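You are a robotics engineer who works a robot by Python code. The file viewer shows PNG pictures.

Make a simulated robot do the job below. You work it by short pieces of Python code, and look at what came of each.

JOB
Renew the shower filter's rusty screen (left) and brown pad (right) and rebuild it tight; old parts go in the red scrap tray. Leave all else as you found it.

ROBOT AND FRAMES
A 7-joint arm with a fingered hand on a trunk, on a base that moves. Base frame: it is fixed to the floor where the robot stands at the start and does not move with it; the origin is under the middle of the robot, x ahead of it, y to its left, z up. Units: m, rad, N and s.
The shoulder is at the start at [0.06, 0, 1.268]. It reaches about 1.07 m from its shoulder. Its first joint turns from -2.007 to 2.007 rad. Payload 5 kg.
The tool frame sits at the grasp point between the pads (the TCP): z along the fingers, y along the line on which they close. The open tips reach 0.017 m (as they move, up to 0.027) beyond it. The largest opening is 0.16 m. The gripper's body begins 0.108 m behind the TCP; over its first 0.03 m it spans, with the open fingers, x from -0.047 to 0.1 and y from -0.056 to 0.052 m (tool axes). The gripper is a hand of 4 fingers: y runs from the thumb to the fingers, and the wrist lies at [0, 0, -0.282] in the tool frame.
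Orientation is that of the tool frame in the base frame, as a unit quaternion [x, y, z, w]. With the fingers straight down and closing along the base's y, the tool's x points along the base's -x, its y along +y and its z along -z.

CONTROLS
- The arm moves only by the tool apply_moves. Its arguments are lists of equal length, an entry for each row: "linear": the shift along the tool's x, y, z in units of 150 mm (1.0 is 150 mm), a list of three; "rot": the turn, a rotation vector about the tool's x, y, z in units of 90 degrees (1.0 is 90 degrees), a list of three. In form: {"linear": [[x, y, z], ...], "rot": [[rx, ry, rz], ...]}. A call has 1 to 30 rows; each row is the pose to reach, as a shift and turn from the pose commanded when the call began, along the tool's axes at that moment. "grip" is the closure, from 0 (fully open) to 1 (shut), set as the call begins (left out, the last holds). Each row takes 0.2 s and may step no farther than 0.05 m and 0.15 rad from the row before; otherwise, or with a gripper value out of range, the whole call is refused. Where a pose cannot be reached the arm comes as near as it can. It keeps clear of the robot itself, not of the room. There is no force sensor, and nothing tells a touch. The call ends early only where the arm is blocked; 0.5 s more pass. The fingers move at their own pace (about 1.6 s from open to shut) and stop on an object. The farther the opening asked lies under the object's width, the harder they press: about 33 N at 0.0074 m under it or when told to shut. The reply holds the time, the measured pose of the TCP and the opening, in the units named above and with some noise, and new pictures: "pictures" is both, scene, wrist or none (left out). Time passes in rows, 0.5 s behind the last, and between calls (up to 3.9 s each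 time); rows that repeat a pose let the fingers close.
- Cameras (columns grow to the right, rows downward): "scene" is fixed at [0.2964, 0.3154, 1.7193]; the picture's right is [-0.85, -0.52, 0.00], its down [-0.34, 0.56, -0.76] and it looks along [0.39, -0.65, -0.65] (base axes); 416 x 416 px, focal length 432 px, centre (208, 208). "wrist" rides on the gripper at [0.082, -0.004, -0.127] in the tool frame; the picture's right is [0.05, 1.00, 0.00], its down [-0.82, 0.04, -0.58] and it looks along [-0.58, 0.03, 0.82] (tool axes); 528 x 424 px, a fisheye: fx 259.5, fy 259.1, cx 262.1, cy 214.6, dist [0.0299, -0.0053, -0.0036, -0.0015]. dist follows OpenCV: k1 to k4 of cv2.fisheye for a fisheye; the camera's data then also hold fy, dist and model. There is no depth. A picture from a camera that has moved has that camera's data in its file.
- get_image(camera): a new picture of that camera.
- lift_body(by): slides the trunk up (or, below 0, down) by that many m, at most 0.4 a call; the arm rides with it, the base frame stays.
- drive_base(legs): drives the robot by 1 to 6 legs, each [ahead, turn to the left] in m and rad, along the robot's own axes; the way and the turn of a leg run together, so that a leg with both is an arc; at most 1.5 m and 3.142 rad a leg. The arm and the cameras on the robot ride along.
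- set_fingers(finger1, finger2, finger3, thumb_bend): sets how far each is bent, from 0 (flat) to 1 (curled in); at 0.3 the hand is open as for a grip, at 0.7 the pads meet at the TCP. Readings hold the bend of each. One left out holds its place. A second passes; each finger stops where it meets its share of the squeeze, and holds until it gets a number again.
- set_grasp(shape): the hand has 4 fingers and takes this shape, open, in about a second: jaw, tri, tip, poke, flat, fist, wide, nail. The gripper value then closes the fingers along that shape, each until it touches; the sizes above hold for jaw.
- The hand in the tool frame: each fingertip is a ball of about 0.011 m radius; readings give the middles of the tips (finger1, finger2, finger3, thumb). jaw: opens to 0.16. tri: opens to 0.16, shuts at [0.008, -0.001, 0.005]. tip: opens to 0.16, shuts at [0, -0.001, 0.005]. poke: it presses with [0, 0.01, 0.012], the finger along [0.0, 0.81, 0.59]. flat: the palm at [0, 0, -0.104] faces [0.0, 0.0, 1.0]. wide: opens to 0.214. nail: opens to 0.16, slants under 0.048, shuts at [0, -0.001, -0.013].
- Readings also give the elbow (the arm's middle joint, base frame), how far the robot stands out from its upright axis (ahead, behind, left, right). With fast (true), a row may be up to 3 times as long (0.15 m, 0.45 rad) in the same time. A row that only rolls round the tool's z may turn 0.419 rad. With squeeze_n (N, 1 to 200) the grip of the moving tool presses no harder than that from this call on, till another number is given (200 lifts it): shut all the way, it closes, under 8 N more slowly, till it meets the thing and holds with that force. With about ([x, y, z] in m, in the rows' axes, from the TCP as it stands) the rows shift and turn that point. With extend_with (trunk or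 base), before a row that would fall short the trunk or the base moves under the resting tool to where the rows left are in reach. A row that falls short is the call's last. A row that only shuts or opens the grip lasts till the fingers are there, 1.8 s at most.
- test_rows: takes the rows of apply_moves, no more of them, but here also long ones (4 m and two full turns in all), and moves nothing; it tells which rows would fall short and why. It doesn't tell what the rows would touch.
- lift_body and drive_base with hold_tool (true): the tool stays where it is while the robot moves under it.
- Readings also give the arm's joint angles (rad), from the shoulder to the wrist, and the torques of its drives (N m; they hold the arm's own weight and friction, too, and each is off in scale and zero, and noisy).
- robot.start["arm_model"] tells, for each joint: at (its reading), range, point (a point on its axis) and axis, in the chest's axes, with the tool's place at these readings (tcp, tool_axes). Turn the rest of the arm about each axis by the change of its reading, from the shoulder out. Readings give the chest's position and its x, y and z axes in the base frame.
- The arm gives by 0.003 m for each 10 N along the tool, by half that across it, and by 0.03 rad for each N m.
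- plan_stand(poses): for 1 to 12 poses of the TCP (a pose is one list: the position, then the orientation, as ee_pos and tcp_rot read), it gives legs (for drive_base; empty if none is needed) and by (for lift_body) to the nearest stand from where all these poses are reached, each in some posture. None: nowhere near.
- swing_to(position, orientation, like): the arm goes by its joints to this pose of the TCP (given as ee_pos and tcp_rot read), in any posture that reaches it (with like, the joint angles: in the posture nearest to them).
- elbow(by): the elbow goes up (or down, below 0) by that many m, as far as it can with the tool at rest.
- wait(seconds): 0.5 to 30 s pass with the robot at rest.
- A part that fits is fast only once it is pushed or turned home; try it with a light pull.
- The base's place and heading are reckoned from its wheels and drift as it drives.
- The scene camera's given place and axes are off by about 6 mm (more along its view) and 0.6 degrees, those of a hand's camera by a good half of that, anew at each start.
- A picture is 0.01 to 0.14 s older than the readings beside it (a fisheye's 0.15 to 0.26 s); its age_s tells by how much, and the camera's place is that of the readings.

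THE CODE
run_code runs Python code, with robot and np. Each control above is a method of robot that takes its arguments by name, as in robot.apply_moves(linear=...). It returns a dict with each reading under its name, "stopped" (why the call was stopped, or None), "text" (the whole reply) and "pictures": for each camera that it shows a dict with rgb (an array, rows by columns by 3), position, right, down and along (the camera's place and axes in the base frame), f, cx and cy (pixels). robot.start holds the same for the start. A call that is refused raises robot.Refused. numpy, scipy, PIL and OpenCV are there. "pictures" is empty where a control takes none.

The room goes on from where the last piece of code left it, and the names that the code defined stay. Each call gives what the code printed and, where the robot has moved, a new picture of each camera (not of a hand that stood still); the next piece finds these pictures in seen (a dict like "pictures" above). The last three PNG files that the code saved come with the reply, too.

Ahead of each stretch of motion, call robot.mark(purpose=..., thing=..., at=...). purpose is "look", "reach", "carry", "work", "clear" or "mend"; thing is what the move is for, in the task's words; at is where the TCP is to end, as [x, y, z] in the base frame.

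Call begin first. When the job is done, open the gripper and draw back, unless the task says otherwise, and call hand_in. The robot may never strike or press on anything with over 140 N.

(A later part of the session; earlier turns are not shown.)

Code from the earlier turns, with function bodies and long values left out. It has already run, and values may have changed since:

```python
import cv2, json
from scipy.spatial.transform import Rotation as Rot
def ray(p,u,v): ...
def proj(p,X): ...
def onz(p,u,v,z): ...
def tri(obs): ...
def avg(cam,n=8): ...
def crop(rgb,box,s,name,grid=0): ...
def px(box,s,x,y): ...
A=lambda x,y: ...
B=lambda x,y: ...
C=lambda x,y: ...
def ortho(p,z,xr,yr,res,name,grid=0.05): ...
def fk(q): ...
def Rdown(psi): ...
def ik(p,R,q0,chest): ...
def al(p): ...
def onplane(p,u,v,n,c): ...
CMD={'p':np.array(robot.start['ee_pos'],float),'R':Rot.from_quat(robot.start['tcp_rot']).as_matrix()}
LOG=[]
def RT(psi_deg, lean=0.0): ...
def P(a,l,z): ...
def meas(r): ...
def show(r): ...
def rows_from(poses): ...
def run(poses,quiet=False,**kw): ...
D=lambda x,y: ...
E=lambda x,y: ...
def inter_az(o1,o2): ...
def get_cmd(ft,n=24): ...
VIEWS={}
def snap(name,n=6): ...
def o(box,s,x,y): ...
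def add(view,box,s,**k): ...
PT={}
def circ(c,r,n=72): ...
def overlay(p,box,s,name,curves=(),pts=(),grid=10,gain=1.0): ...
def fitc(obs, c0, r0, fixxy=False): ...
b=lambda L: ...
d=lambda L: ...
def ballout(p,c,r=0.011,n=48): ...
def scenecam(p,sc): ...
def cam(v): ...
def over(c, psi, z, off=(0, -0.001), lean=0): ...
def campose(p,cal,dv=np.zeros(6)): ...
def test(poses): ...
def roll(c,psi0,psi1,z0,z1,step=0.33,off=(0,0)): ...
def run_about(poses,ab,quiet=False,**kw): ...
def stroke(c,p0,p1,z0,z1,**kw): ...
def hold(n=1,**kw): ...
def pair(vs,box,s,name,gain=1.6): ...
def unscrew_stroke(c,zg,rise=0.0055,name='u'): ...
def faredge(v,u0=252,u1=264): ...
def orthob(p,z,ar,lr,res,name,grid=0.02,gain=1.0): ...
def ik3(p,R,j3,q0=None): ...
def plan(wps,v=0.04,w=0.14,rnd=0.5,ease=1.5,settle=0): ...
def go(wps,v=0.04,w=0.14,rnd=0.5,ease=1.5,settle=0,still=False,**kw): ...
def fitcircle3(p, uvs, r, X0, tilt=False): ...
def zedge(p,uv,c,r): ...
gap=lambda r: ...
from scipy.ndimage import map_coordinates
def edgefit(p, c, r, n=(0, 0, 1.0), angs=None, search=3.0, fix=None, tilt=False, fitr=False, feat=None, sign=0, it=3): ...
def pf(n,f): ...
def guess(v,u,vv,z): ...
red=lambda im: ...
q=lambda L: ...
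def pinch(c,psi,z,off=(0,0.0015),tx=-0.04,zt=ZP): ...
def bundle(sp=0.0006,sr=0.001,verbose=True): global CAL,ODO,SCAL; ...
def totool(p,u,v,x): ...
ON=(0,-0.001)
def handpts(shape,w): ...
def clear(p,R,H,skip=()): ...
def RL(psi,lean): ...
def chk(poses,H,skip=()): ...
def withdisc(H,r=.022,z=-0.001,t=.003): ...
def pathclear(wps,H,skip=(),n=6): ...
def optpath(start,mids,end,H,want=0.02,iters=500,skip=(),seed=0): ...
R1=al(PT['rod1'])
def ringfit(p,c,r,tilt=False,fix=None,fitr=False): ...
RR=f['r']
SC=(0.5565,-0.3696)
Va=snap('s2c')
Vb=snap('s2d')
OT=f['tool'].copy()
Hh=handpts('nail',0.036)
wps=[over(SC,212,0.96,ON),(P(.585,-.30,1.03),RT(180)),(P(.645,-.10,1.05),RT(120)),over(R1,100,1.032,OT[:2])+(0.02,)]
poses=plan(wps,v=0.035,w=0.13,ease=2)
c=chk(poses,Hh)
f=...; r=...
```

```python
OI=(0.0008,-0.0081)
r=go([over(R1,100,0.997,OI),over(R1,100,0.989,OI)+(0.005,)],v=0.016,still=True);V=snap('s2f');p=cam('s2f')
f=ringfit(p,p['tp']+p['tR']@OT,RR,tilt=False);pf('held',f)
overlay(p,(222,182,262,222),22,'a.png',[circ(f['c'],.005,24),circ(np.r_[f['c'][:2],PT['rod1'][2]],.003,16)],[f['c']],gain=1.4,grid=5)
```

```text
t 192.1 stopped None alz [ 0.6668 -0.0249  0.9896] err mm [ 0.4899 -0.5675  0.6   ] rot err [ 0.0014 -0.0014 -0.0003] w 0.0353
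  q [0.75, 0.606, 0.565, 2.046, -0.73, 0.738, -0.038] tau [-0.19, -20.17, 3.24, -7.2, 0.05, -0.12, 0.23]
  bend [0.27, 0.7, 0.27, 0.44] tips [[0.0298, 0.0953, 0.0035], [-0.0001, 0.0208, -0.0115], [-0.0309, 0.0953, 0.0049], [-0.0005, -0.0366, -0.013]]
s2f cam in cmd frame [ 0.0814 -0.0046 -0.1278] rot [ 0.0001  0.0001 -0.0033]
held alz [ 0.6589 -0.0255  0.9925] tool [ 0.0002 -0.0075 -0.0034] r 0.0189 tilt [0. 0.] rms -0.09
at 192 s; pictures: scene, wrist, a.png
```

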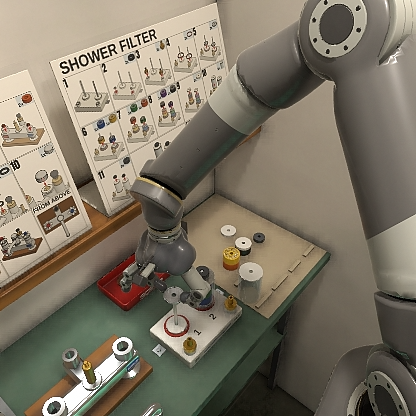

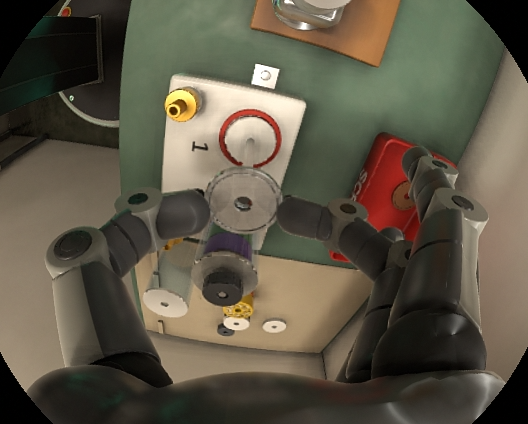

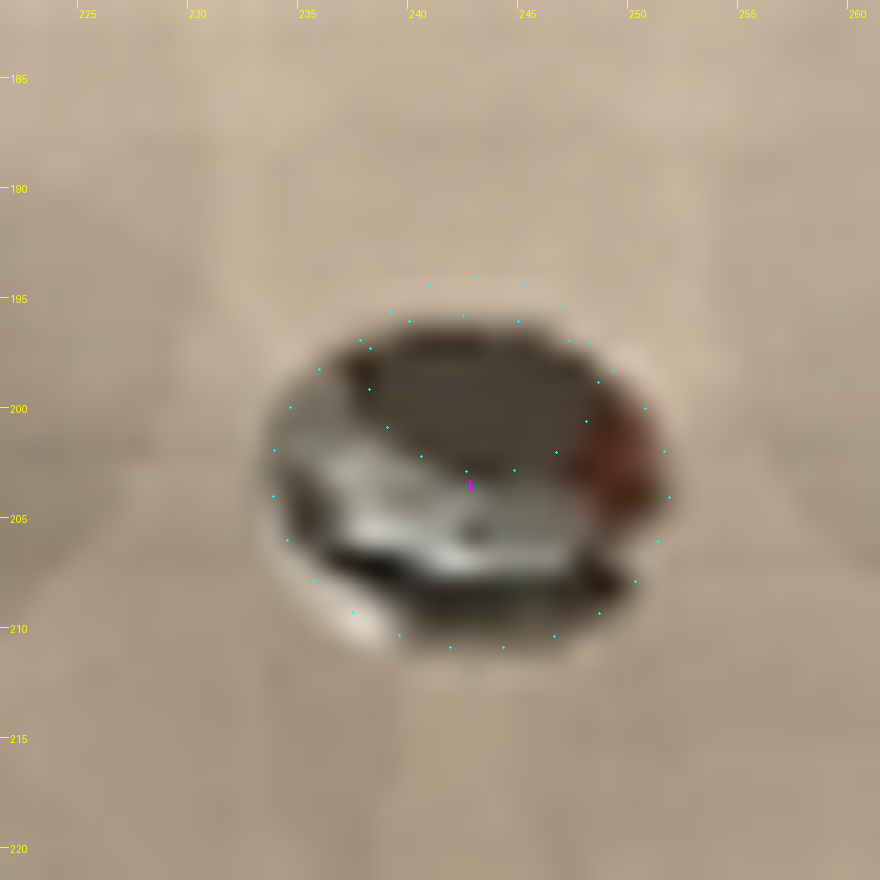

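```python
r=go([over(R1,100,0.979,OI)+(0.004,)],quiet=True);Va=snap('s2g');print(gap(r),r['fingertips'])
f=ringfit(cam('s2g'),cam('s2g')['tp']+cam('s2g')['tR']@OT,RR,tilt=True);pf('held',f)
if abs(f['tool'][2]-OT[2])<0.003 and np.abs(f['tilt']).max()<.12:
    r=go([over(R1,100,0.90,OI),over(R1,100,0.8915,OI)+(0.005,)],v=0.016,still=True);Vb=snap('s2h')
    pair([Va,Vb],(190,140,310,250),5.5,'a.png',1.3)
else: crop(Va['rgb']*1.3,(190,140,310,250),7,'a.png',10)
```

```text
s2g cam in cmd frame [ 0.0819 -0.0052 -0.1263] rot [-0.0007  0.0002 -0.0015]
0.0354 [[0.0298, 0.0953, 0.0035], [-0.0001, 0.0208, -0.0115], [-0.0309, 0.0953, 0.0049], [-0.0005, -0.0366, -0.013]]
held alz [ 0.6583 -0.025   0.9832] tool [ 0.0007 -0.0079 -0.0043] r 0.0189 tilt [-0.0127  0.0049] rms -0.09
t 195.4 stopped None alz [ 0.6668 -0.0238  0.8916] err mm [0.4189 0.5347 0.1   ] rot err [ 0.0014 -0.0014 -0.0003] w 0.0354
  q [0.63, 0.801, 0.415, 2.016, -0.836, 0.541, 0.15] tau [0.56, -22.51, 2.99, -5.3, 0.04, -0.16, 0.01]
  bend [0.27, 0.71, 0.27, 0.44] tips [[0.0298, 0.0953, 0.0035], [-0.0001, 0.0208, -0.0115], [-0.0309, 0.0953, 0.0049], [-0.0005, -0.0366, -0.013]]
s2h cam in cmd frame [ 0.0829 -0.0046 -0.1271] rot [-0.0005 -0.0001 -0.0024]
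at 195 s; pictures: scene, wrist, a.png
```

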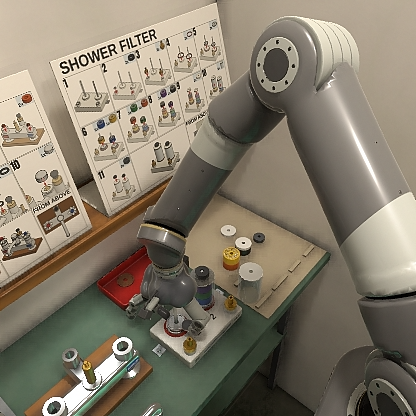

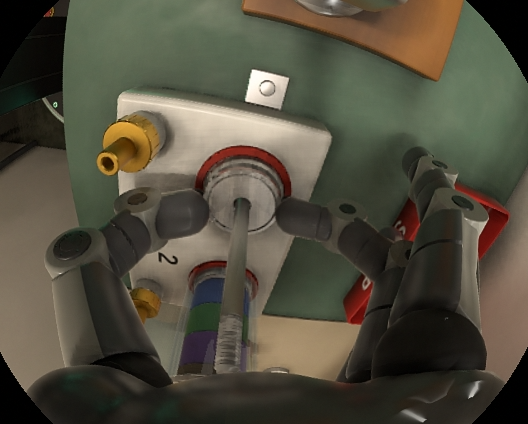

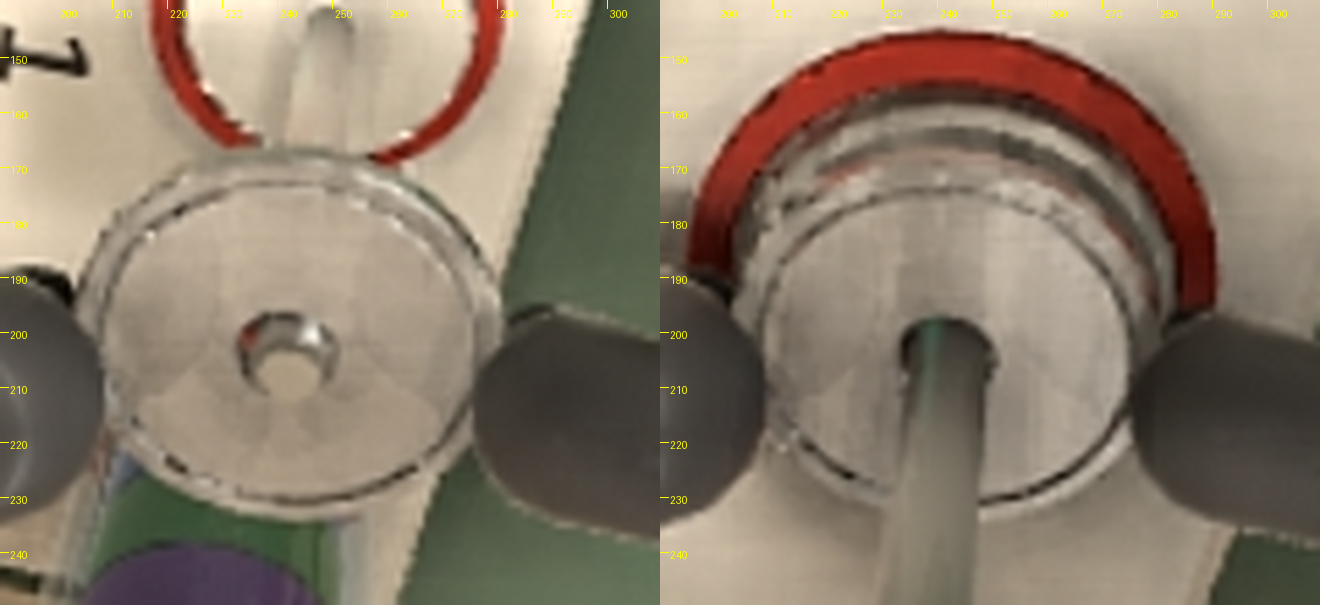

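```python
robot.mark(purpose='clear',thing='new screen',at=P(R1[0],R1[1],0.93).tolist())
r=run([over(R1,100,0.8915,OI),over(R1,100,0.8915,(0.0005,-0.007)),over(R1,100,0.892,(0,-0.005)),over(R1,100,0.893,(0,-0.003))],grip=0.66,squeeze_n=200,quiet=True)
r=go([over(R1,100,0.93,(0,-0.002))],v=0.02,still=True);V=snap('s2i');p=cam('s2i')
f=ringfit(p,np.r_[PT['rod1'][:2],.891],RR,tilt=True);pf('seated',f)
overlay(p,(195,115,315,225),8,'a.png',[f['curve']],[],gain=1.3)
```

```text
t 198.5 stopped None alz [ 0.66   -0.0243  0.9303] err mm [-0.2306  0.2504  0.3   ] rot err [-0.0028 -0.     -0.0059] w 0.054
  q [0.677, 0.712, 0.469, 2.058, -0.794, 0.597, 0.087] tau [0.02, -21.32, 3.36, -6.18, 0.19, -0.11, 0.09]
  bend [0.02, 0.59, 0.04, 0.42] tips [[0.03, 0.1233, -0.0133], [0.0, 0.0371, -0.007], [-0.0299, 0.1215, -0.0103], [-0.0002, -0.0396, -0.0083]]
s2i cam in cmd frame [ 0.084  -0.0072 -0.1268] rot [-0.0004 -0.0015 -0.0048]
seated alz [ 0.6584 -0.0259  0.895 ] tool [-0.0013 -0.0017  0.035 ] r 0.0189 tilt [ 0.0036 -0.0048] rms -0.13
at 199 s; pictures: scene, wrist, a.png
```

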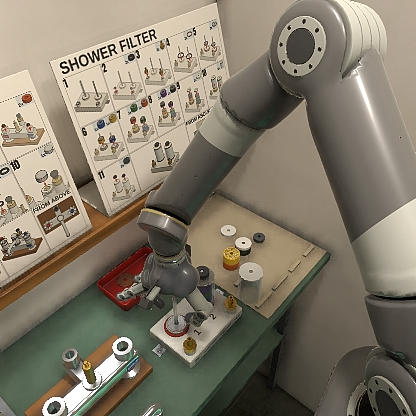

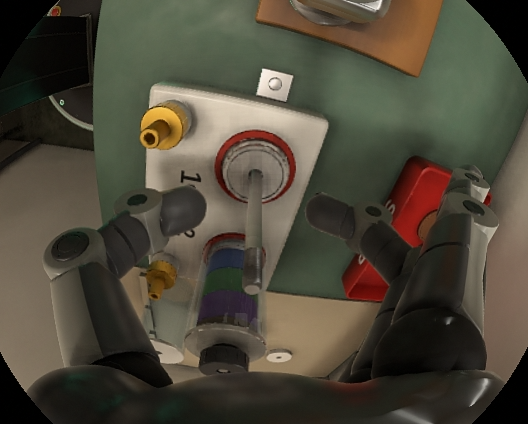

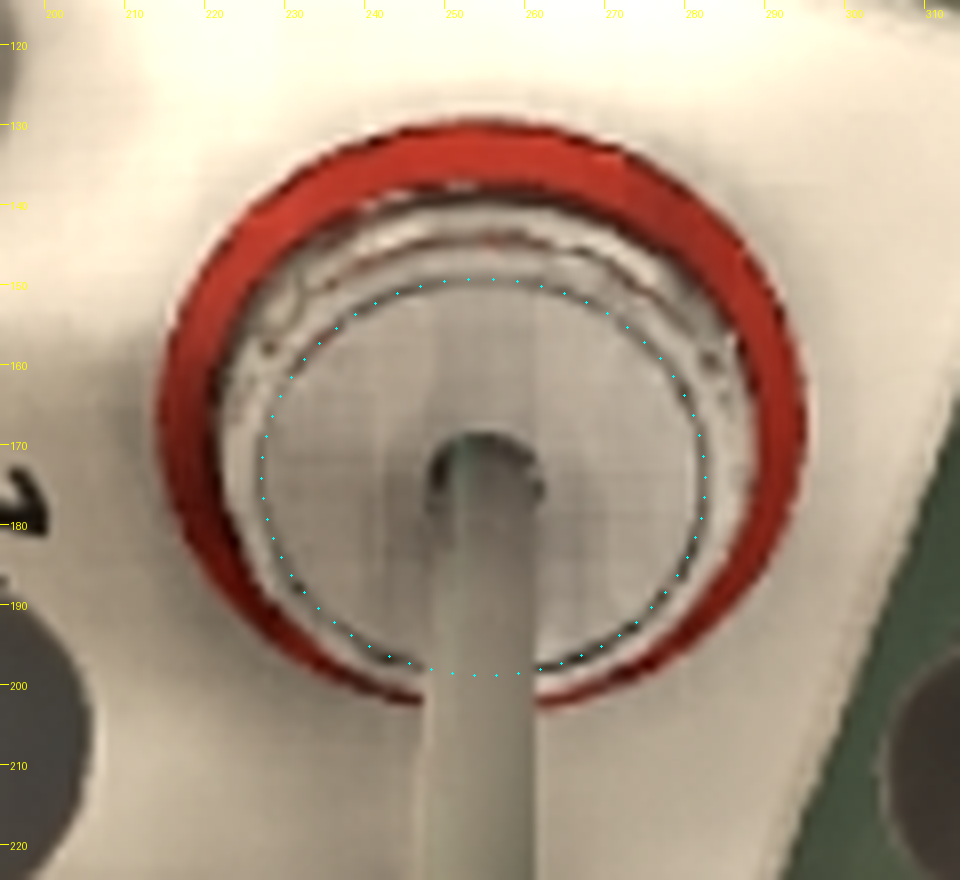

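```python
robot.mark(purpose='reach',thing='yellow cartridge',at=P(0.69,-0.271,0.894).tolist())
r=robot.set_grasp(shape='jaw');LOG.append(r)
for v in('y1d','o1d'):
    z={'y1d':0.896,'o1d':0.874}[v];f=edgefit(cam(v),guess(v,260,173.7,z),.022,fix='z',fitr=True);pf(v,f)
YEL=al(edgefit(cam('y1d'),guess('y1d',260,173.7,.896),.022,fix='z',fitr=True)['c'])
Hj=handpts('jaw',0.062)
wps=[over(R1,98,1.005,(0,0))+(0.03,),(P(.66,-.06,1.03),RT(95)),(P(.68,-.19,1.03),RT(90)),(P(.689,-.26,.99),RT(90)),over(YEL,90,0.93,(0,0.0005))+(0.03,)]
poses=plan(wps);c=chk(poses,Hj)
r=run(poses+[poses[-1]],grip=0.62);V=snap('y2a');p=cam('y2a')
f=edgefit(p,P(*YEL),.022,fix='z',fitr=True);pf('yellow',f)
overlay(p,(195,115,325,245),7,'a.png',[f['curve']],[f['c']],gain=1.3)
```

```text
y1d alz [ 0.6901 -0.271   0.896 ] tool [-0.0019  0.0018  0.0392] r 0.0222 tilt [0. 0.] rms 0.42
o1d alz [ 0.6905 -0.2707  0.874 ] tool [-0.0036  0.0022  0.041 ] r 0.0224 tilt [0. 0.] rms 0.43
rows 13 min clearances [(0.0127, 'bowlmat', 'thumb', 12), (0.0134, 'bowlmat', 'thumb', 11), (0.0208, 'sheet', 'wrist', 10), (0.0219, 'nip1s', 'thumb', 0)]
t 202.7 stopped None alz [ 0.6906 -0.2703  0.9289] err mm [ 1.0351  0.6733 -1.1   ] rot err [-0.0013  0.0015  0.0007] w 0.0607
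  q [1.028, 0.88, 0.438, 1.672, -0.737, 0.826, -0.389] tau [0.11, -27.44, 3.84, -7.45, 0.04, -0.1, 0.07]
  bend [0.55, 0.55, 0.55, 0.55] tips [[0.0296, 0.0416, 0.0061], [-0.0004, 0.0412, 0.006], [-0.0308, 0.0412, 0.0058], [-0.0003, -0.0435, 0.0034]]
y2a cam in cmd frame [ 0.0823 -0.0042 -0.1278] rot [-0.0011  0.0033  0.0004]
yellow alz [ 0.69  -0.27   0.896] tool [0.0009 0.0004 0.0341] r 0.022 tilt [0. 0.] rms 0.39
at 203 s; pictures: scene, wrist, a.png
```

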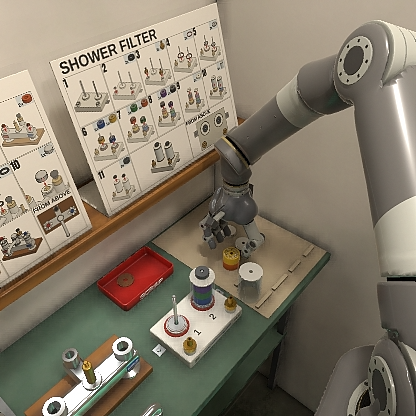

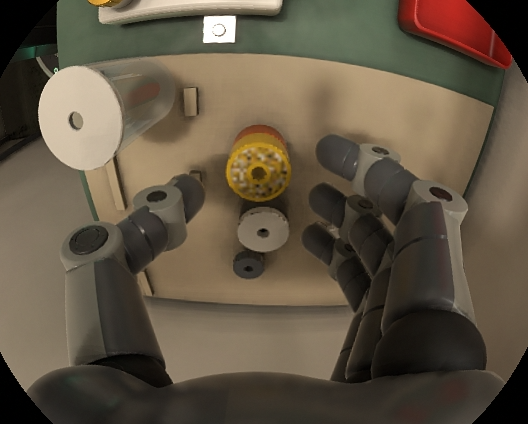

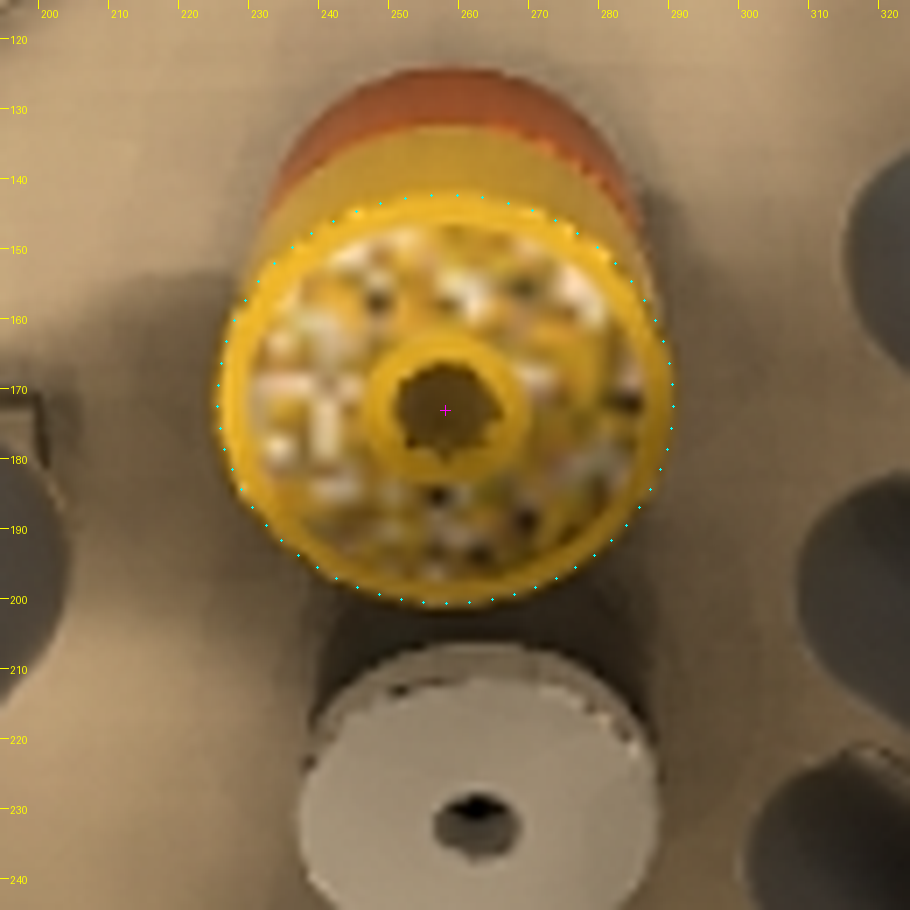

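```python
YEL=(0.6900,-0.2703)
r=go([over(YEL,90,0.893,(0,0.0005))],v=0.018,quiet=True)
robot.mark(purpose='carry',thing='yellow cartridge',at=P(R1[0],R1[1],0.911).tolist())
r=hold(1,grip=0.79);print(gap(r))
def inhand(v,z=-0.003,r=.022,x=-0.001,y=0.002,**k):
    p=cam(v);f=edgefit(p,p['tp']+p['tR']@np.array([x,y,z]),r,search=6,**k);f=edgefit(p,f['c'],r,**k);return f
def sideedge(p,f,h,r=.022):
    # near lower edge: gives the lean along the camera direction and across it
    g=edgefit(p,f['c']-[0,0,h],r,angs=np.arange(-55,56,5),fix='z',search=4);return g
r=go([over(YEL,90,0.96,(0,0.0005))+(0.025,),(P(.685,-.23,1.02),RT(92)),(P(.665,-.10,1.045),RT(97)),over(R1,100,1.035,(-0.001,0.002))+(0.02,)],ease=2,settle=1,still=True)
V=snap('y2b');p=cam('y2b');f=inhand('y2b');pf('top',f);g=sideedge(p,f,.0223);pf('bottom',g);pf('tilt',inhand('y2b',tilt=True))
overlay(p,(205,95,315,245),7,'a.png',[f['curve'],g['curve'],circ(np.r_[PT['rod1'][:2],.88],.0292)],[f['c']],gain=1.3)
```

```text
t 205.1 stopped None alz [ 0.6894 -0.2698  0.8942] err mm [-0.0828  0.4978  1.2   ] rot err [-0.0026  0.003   0.0007] w 0.0324
  q [1.005, 0.944, 0.407, 1.656, -0.744, 0.764, -0.353] tau [0.59, -26.4, 3.99, -6.34, 0.13, -0.01, 0.07]
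  bend [0.67, 0.56, 0.68, 0.63] tips [[0.0297, 0.018, 0.0046], [0.0007, 0.0381, 0.0077], [-0.0302, 0.0174, 0.0035], [0.0003, -0.0246, 0.002]]
0.04070000000000001
t 208.5 stopped None alz [ 0.6566 -0.0247  1.0351] err mm [ 0.5076 -0.4659  0.1   ] rot err [-0.0043  0.0014 -0.0031] w 0.0347
  q [0.813, 0.499, 0.628, 2.07, -0.658, 0.819, -0.133] tau [0.93, -18.7, 3.35, -8.35, 0.25, 0.02, -0.01]
  bend [0.62, 0.59, 0.63, 0.61] tips [[0.0299, 0.0257, 0.0065], [0.0, 0.0319, 0.0068], [-0.0302, 0.0263, 0.0059], [0.0003, -0.0305, 0.0051]]
y2b cam in cmd frame [ 0.0817 -0.0049 -0.1279] rot [-0.0024  0.0009 -0.001 ]
top alz [ 0.6577 -0.0238  1.0367] tool [ 0.0002  0.0017 -0.0016] r 0.022 tilt [0. 0.] rms 0.54
bottom alz [ 0.6574 -0.0236  1.0144] tool [0.0005 0.0015 0.0207] r 0.022 tilt [0. 0.] rms 0.52
tilt alz [ 0.6577 -0.024   1.0365] tool [ 0.0001  0.0017 -0.0014] r 0.022 tilt [ 0.0051 -0.0127] rms 0.53
at 209 s; pictures: scene, wrist, a.png
```

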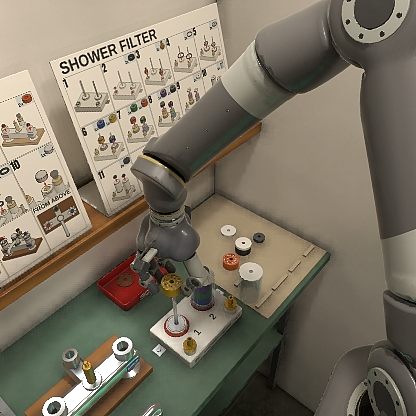

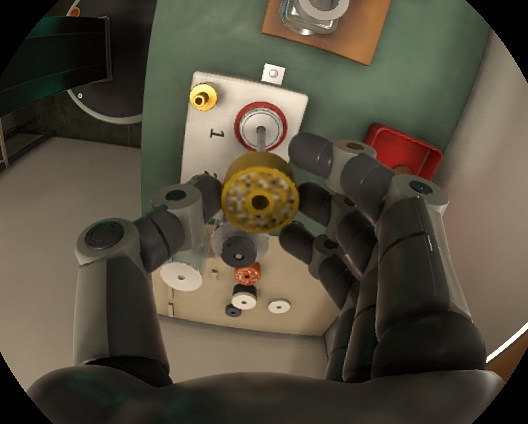

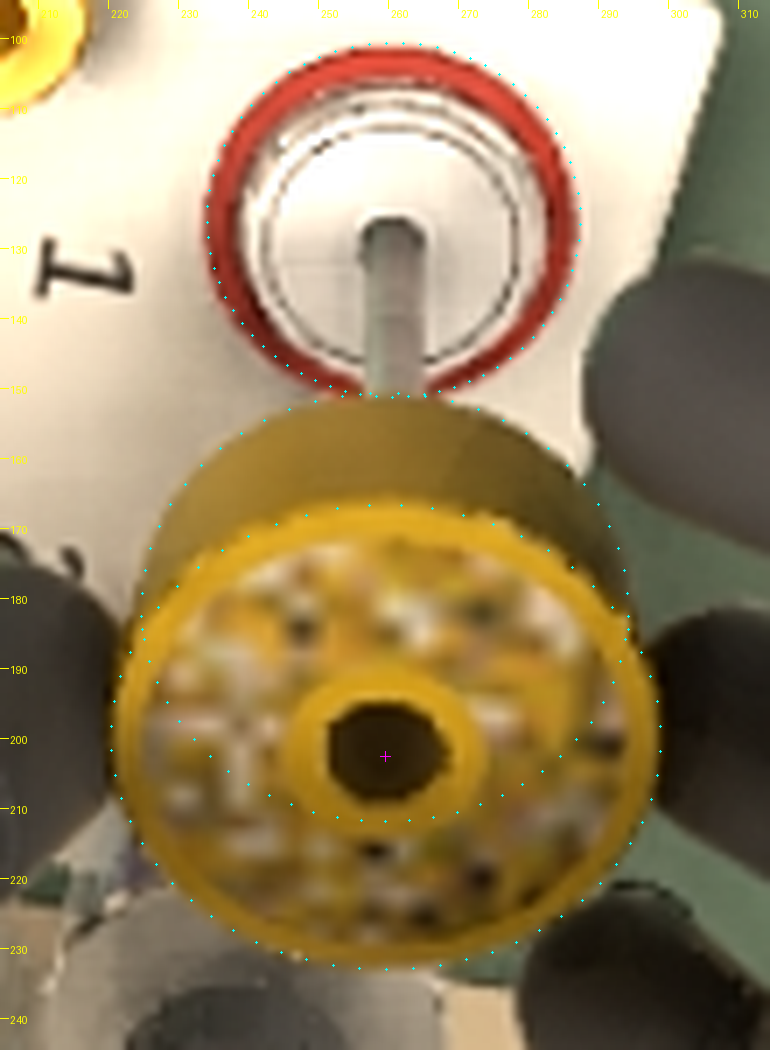

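```python
def thread(c,psi,off,zb,zseat,name,f0,r_=.022,top=0.9873):
    # zb: how far the part's underside is below the TCP
    r=go([over(c,psi,top+zb+.006,off),over(c,psi,top+zb-.008,off)+(0.004,)],v=0.014,still=True,quiet=True)
    V=snap(name);f=inhand(name,z=f0['tool'][2],x=f0['tool'][0],y=f0['tool'][1],r=r_,tilt=True);pf('entered',f)
    ez=al(meas(r)[0])[2]-al(CMD['p'])[2];print('z err',ez)
    ok=ez<0.0025 and abs(f['tool'][2]-f0['tool'][2])<0.003 and np.abs(f['tilt']).max()<0.1
    if ok: r=go([over(c,psi,zseat+zb+.007,off),over(c,psi,zseat+zb-.001,off)+(0.005,)],v=0.018)
    return ok
ok=thread(R1,100,(0.0011,0.0012),0.0203,0.891,'y2c',f);print(ok)
V=snap('y2d');pair([VIEWS['y2c'],V],(200,125,320,245),5.5,'a.png',1.3)
```

```text
y2c cam in cmd frame [ 0.0812 -0.0044 -0.1281] rot [-0.0008  0.0022 -0.0025]
entered alz [ 0.6588 -0.0256  1.0012] tool [ 0.0004  0.0017 -0.0014] r 0.022 tilt [ 0.032  -0.0359] rms 0.52
z err 0.00039999999999995595
t 212.3 stopped None alz [ 0.6567 -0.025   0.9101] err mm [-0.4998  1.1823 -0.2   ] rot err [-0.0043  0.0042 -0.0031] w 0.0342
  q [0.654, 0.75, 0.433, 2.056, -0.808, 0.548, 0.122] tau [-0.13, -22.71, 3.28, -5.14, 0.1, -0.14, 0.06]
  bend [0.62, 0.62, 0.62, 0.62] tips [[0.0302, 0.0267, 0.0062], [-0.0001, 0.028, 0.0064], [-0.0308, 0.0274, 0.0061], [-0.0001, -0.0299, 0.0038]]
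True
y2d cam in cmd frame [ 0.0823 -0.0066 -0.1286] rot [-0.0018  0.0019 -0.0029]
at 212 s; pictures: scene, wrist, a.png
```

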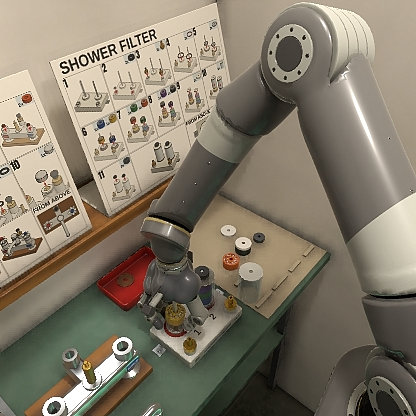

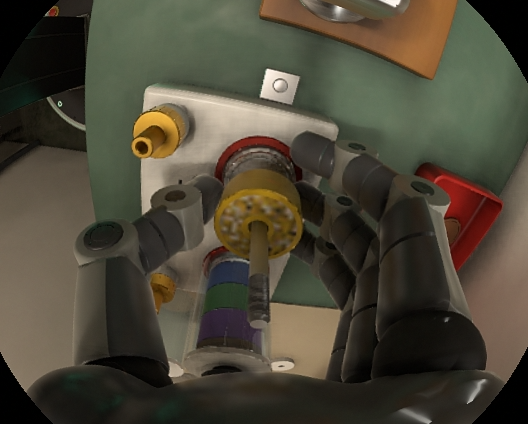

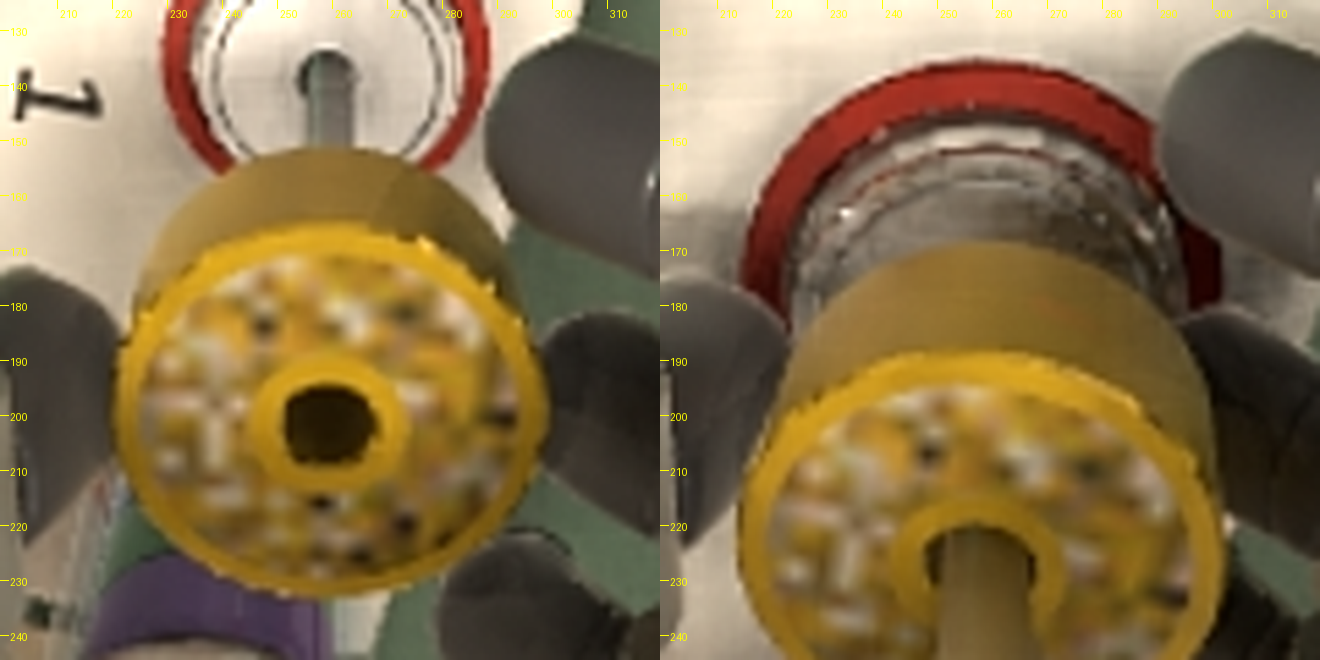

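```python
f=inhand('y2d',z=-0.022,x=0,y=0.001,tilt=True);pf('yellow now',f)
robot.mark(purpose='clear',thing='yellow cartridge',at=P(R1[0],R1[1],0.91).tolist())
r=hold(2,grip=0.66);V=snap('y2e');crop(V['rgb']*1.3,(200,125,320,265),7,'a.png',10)
```

```text
yellow now alz [ 0.6577 -0.0263  0.9343] tool [-0.0002  0.0007 -0.0238] r 0.022 tilt [-0.0657 -0.0102] rms 0.47
t 213.2 stopped None alz [ 0.6567 -0.0251  0.9103] err mm [-0.5831  1.068   0.    ] rot err [-0.0043  0.0042 -0.0031] w 0.0547
  q [0.654, 0.75, 0.433, 2.056, -0.808, 0.546, 0.122] tau [0.28, -21.85, 3.31, -5.48, 0.15, -0.07, 0.07]
  bend [0.56, 0.56, 0.56, 0.57] tips [[0.0301, 0.0375, 0.0061], [-0.0001, 0.0378, 0.006], [-0.0303, 0.0383, 0.0064], [0.0005, -0.0412, 0.0042]]
y2e cam in cmd frame [ 0.0822 -0.0068 -0.1289] rot [-0.0023  0.0018 -0.0029]
at 213 s; pictures: scene, wrist, a.png
```

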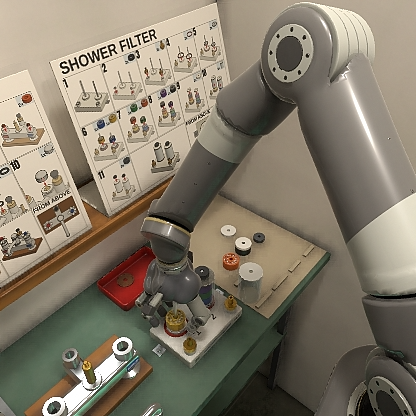

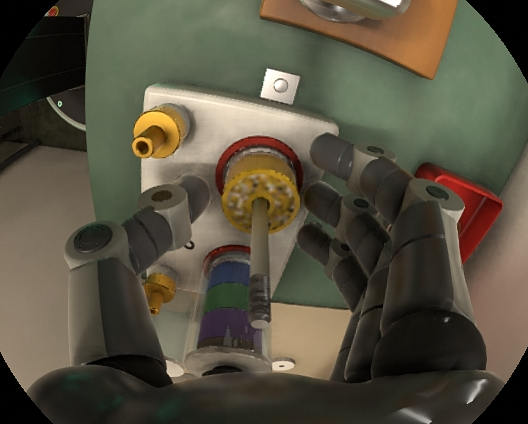

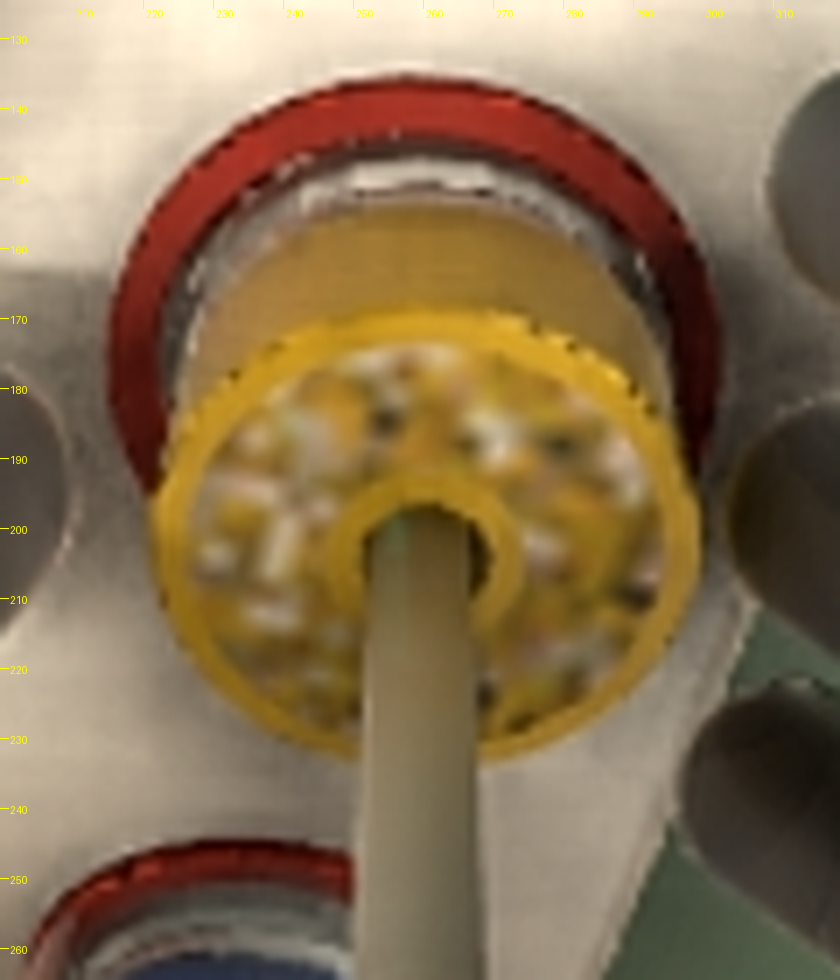

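```python
pf('yellow seated',inhand('y2e',z=-0.003,x=0,y=0.001,tilt=True))
ORA=(0.6905,-0.2695)
robot.mark(purpose='reach',thing='orange cartridge',at=P(*ORA,0.8725).tolist())
wps=[over(R1,98,1.005,(0,0))+(0.03,),(P(.66,-.06,1.03),RT(95)),(P(.68,-.19,1.03),RT(90)),(P(.689,-.26,.99),RT(90)),over(ORA,90,0.91,(0,0.0005))+(0.03,)]
r=go(wps,settle=1,still=True,grip=0.62);V=snap('o2a');p=cam('o2a')
f=edgefit(p,P(*ORA,.8736),.022,fix='z',search=6);f=edgefit(p,f['c'],.022,fix='z',fitr=True);pf('orange',f);ORA=al(f['c'])
overlay(p,(195,115,325,245),5,'a.png',[f['curve']],[f['c']],gain=1.3)
assert f['rms']<0.7 and abs(f['r']-.022)<.0007
r=go([over(ORA,90,0.8728,(0,0.0005))],v=0.018,quiet=True)
robot.mark(purpose='carry',thing='orange cartridge',at=P(R1[0],R1[1],0.933).tolist())
r=hold(1,grip=0.80);print(gap(r))
r=go([over(ORA,90,0.96,(0,0.0005))+(0.025,),(P(.685,-.23,1.02),RT(92)),(P(.665,-.10,1.045),RT(97)),over(R1,100,1.03,(0.0,0.0015))+(0.02,)],ease=2,settle=1,still=True)
V=snap('o2b');p=cam('o2b');f=inhand('o2b');pf('top',f);g=sideedge(p,f,.0223);pf('bottom',g);pf('tilt',inhand('o2b',tilt=True))
overlay(p,(205,95,315,245),7,'b.png',[f['curve'],g['curve'],circ(np.r_[PT['rod1'][:2],.88],.0292)],[f['c']],gain=1.3)
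```

```text
yellow seated alz [ 0.6592 -0.0265  0.9126] tool [-0.0007  0.0022 -0.002 ] r 0.022 tilt [0.0114 0.0083] rms 0.59
t 216.7 stopped None alz [ 0.6897 -0.2697  0.9103] err mm [-0.3019 -0.1571  0.3   ] rot err [-0.003  -0.0026 -0.0021] w 0.0602
  q [1.023, 0.916, 0.433, 1.669, -0.764, 0.792, -0.349] tau [0.42, -27.2, 3.99, -7.06, 0.11, -0.13, 0.17]
  bend [0.55, 0.55, 0.55, 0.55] tips [[0.0306, 0.0399, 0.0066], [-0.0001, 0.0404, 0.0055], [-0.0298, 0.0408, 0.006], [0.0, -0.0431, 0.0048]]
o2a cam in cmd frame [ 0.083  -0.0048 -0.1274] rot [-0.0001 -0.002  -0.0012]
orange alz [ 0.6902 -0.2696  0.8736] tool [-0.0002  0.0003  0.0365] r 0.0221 tilt [0. 0.] rms 0.4
t 219.1 stopped None alz [ 0.6886 -0.2685  0.8737] err mm [-1.1018  1.1032  0.9   ] rot err [-0.0043 -0.0011 -0.0021] w 0.0348
  q [1.0, 0.983, 0.4, 1.651, -0.773, 0.728, -0.312] tau [0.04, -26.42, 4.23, -7.45, 0.2, -0.28, 0.12]
  bend [0.67, 0.57, 0.68, 0.62] tips [[0.0298, 0.0178, 0.0027], [0.0, 0.0367, 0.0068], [-0.0294, 0.0173, 0.0031], [0.0006, -0.0237, 0.0011]]
0.038400000000000004
t 222.6 stopped None alz [ 0.6566 -0.0242  1.0303] err mm [-0.1368  0.9415  0.3   ] rot err [0.0014 0.0014 0.0026] w 0.0344
  q [0.813, 0.515, 0.63, 2.07, -0.675, 0.813, -0.11] tau [0.45, -18.31, 3.53, -8.2, 0.17, -0.08, 0.12]
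  bend [0.63, 0.59, 0.62, 0.61] tips [[0.0297, 0.0254, 0.0058], [-0.0001, 0.0314, 0.0075], [-0.0304, 0.027, 0.0054], [-0.0003, -0.0301, 0.0036]]
o2b cam in cmd frame [ 0.084  -0.0046 -0.1277] rot [0.0021 0.0016 0.0056]
top alz [ 0.6584 -0.0247  1.0307] tool [-0.0002  0.0019 -0.0006] r 0.022 tilt [0. 0.] rms 0.53
bottom alz [ 0.6581 -0.0249  1.0084] tool [-0.0003  0.0015  0.0217] r 0.022 tilt [0. 0.] rms 0.21
tilt alz [ 0.6585 -0.0246  1.0308] tool [-0.      0.002  -0.0007] r 0.022 tilt [0.025  0.0022] rms 0.55
at 223 s; pictures: scene, wrist, a.png, b.png
```

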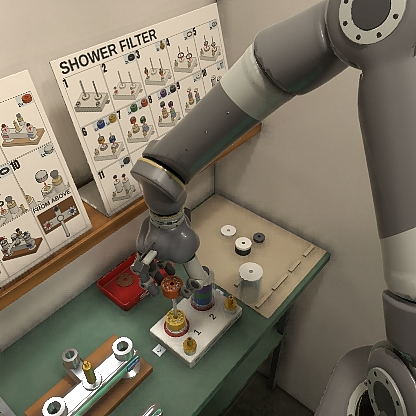

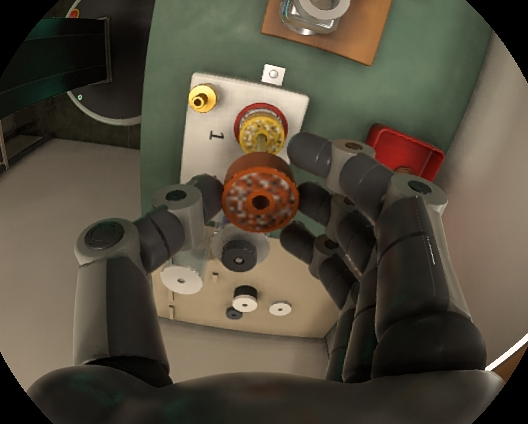

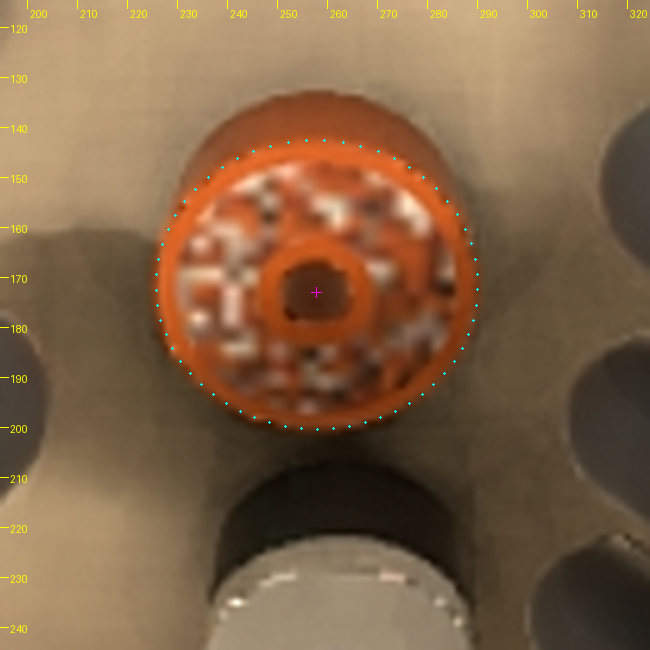

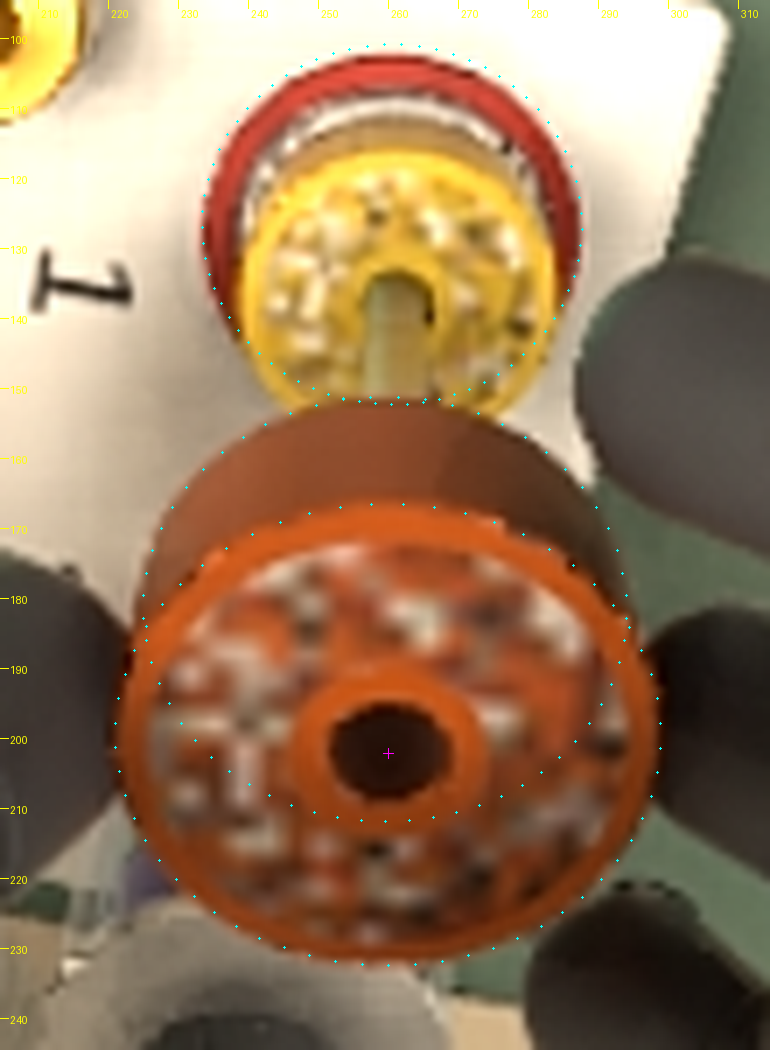

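```python
RA=(0.6588,-0.0258)
def thread(c,psi,off,zb,zseat,name,f0,r_=.022,top=0.9873,v=0.012):
    r=go([over(c,psi,top+zb+.006,off),over(c,psi,top+zb-.009,off)+(0.004,)],v=0.014,still=True,quiet=True)
    V=snap(name);f=inhand(name,z=f0['tool'][2],x=f0['tool'][0],y=f0['tool'][1],r=r_,tilt=True);pf('entered',f)
    ez=al(meas(r)[0])[2]-al(CMD['p'])[2];print('z err',ez)
    ok=ez<0.0025 and abs(f['tool'][2]-f0['tool'][2])<0.003 and np.abs(f['tilt']).max()<0.1
    if ok: r=go([over(c,psi,zseat+zb+.007,off),over(c,psi,zseat+zb-.001,off)+(0.005,)],v=v)
    return ok
ok=thread(RA,100,(-0.0002,0.0017),0.0215,0.913,'o2c',f);print(ok)
V=snap('o2d');pair([VIEWS['o2c'],V],(200,125,320,245),5.5,'a.png',1.3)
```

```text
o2c cam in cmd frame [ 0.0814 -0.005  -0.1274] rot [0.0006 0.0021 0.004 ]
entered alz [ 0.6581 -0.0249  1.0005] tool [ 0.0009  0.0014 -0.0007] r 0.022 tilt [ 0.0034 -0.1326] rms 0.55
z err 0.00010000000000010001
False
o2d cam in cmd frame [ 0.0814 -0.005  -0.1274] rot [0.0006 0.0021 0.004 ]
at 225 s; pictures: scene, wrist, a.png
```

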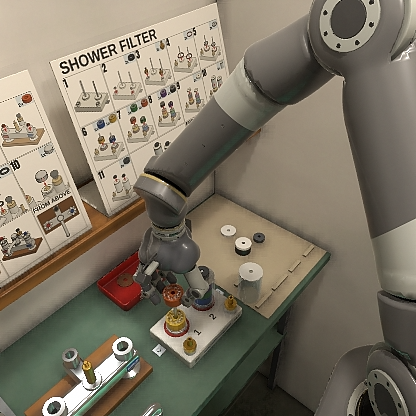

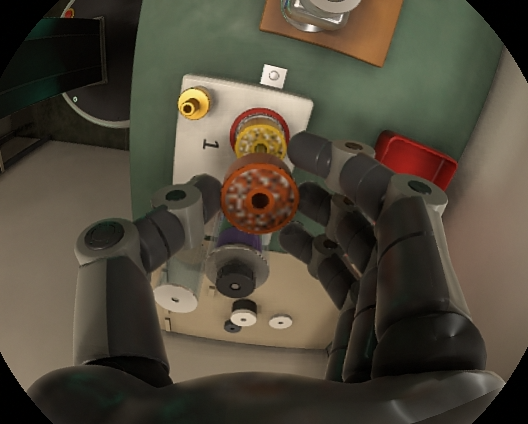

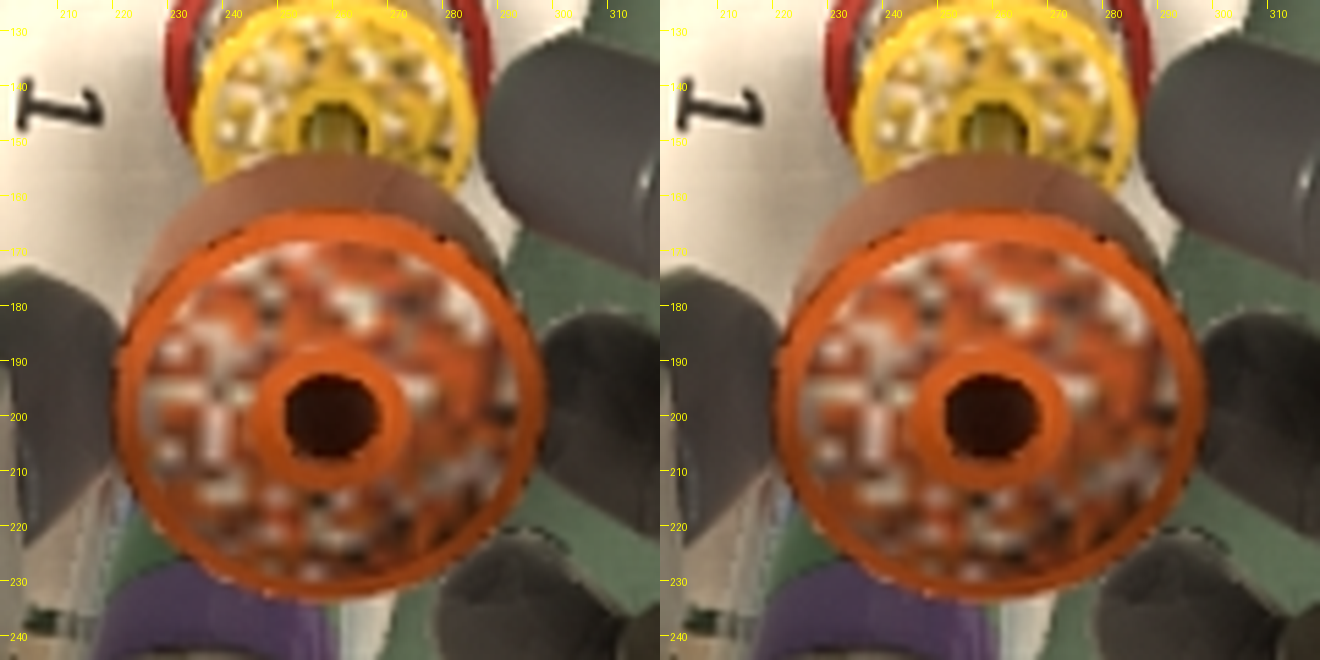

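```python
RA=(0.6590,-0.0270);off=(-0.0002,0.0017)
r=go([over(RA,100,0.992,off)+(0.004,),over(RA,100,0.975,off)+(0.007,),over(RA,100,0.9415,off)+(0.011,),over(RA,100,0.9335,off)+(0.005,)],still=True)
V=snap('o2e');f=inhand('o2e',z=-0.001,tilt=True);pf('orange',f)
overlay(cam('o2e'),(200,125,320,265),7,'a.png',[f['curve']],[f['c']],gain=1.3)
```

```text
t 227.1 stopped None alz [ 0.6585 -0.0277  0.9338] err mm [ 1.1758 -0.5794  0.3   ] rot err [-0.      0.0028  0.0054] w 0.0346
  q [0.698, 0.707, 0.483, 2.061, -0.794, 0.607, 0.084] tau [0.04, -22.13, 3.39, -5.59, 0.15, -0.11, 0.06]
  bend [0.62, 0.59, 0.62, 0.62] tips [[0.0299, 0.0259, 0.0058], [-0.0001, 0.0314, 0.0075], [-0.0304, 0.027, 0.0054], [0.0001, -0.0303, 0.0051]]
o2e cam in cmd frame [ 0.0806 -0.0043 -0.1276] rot [0.0016 0.0026 0.0053]
orange alz [ 0.6592 -0.0285  0.9348] tool [-0.0015  0.0017 -0.0012] r 0.022 tilt [0.0297 0.0843] rms 0.62
at 227 s; pictures: scene, wrist, a.png
```

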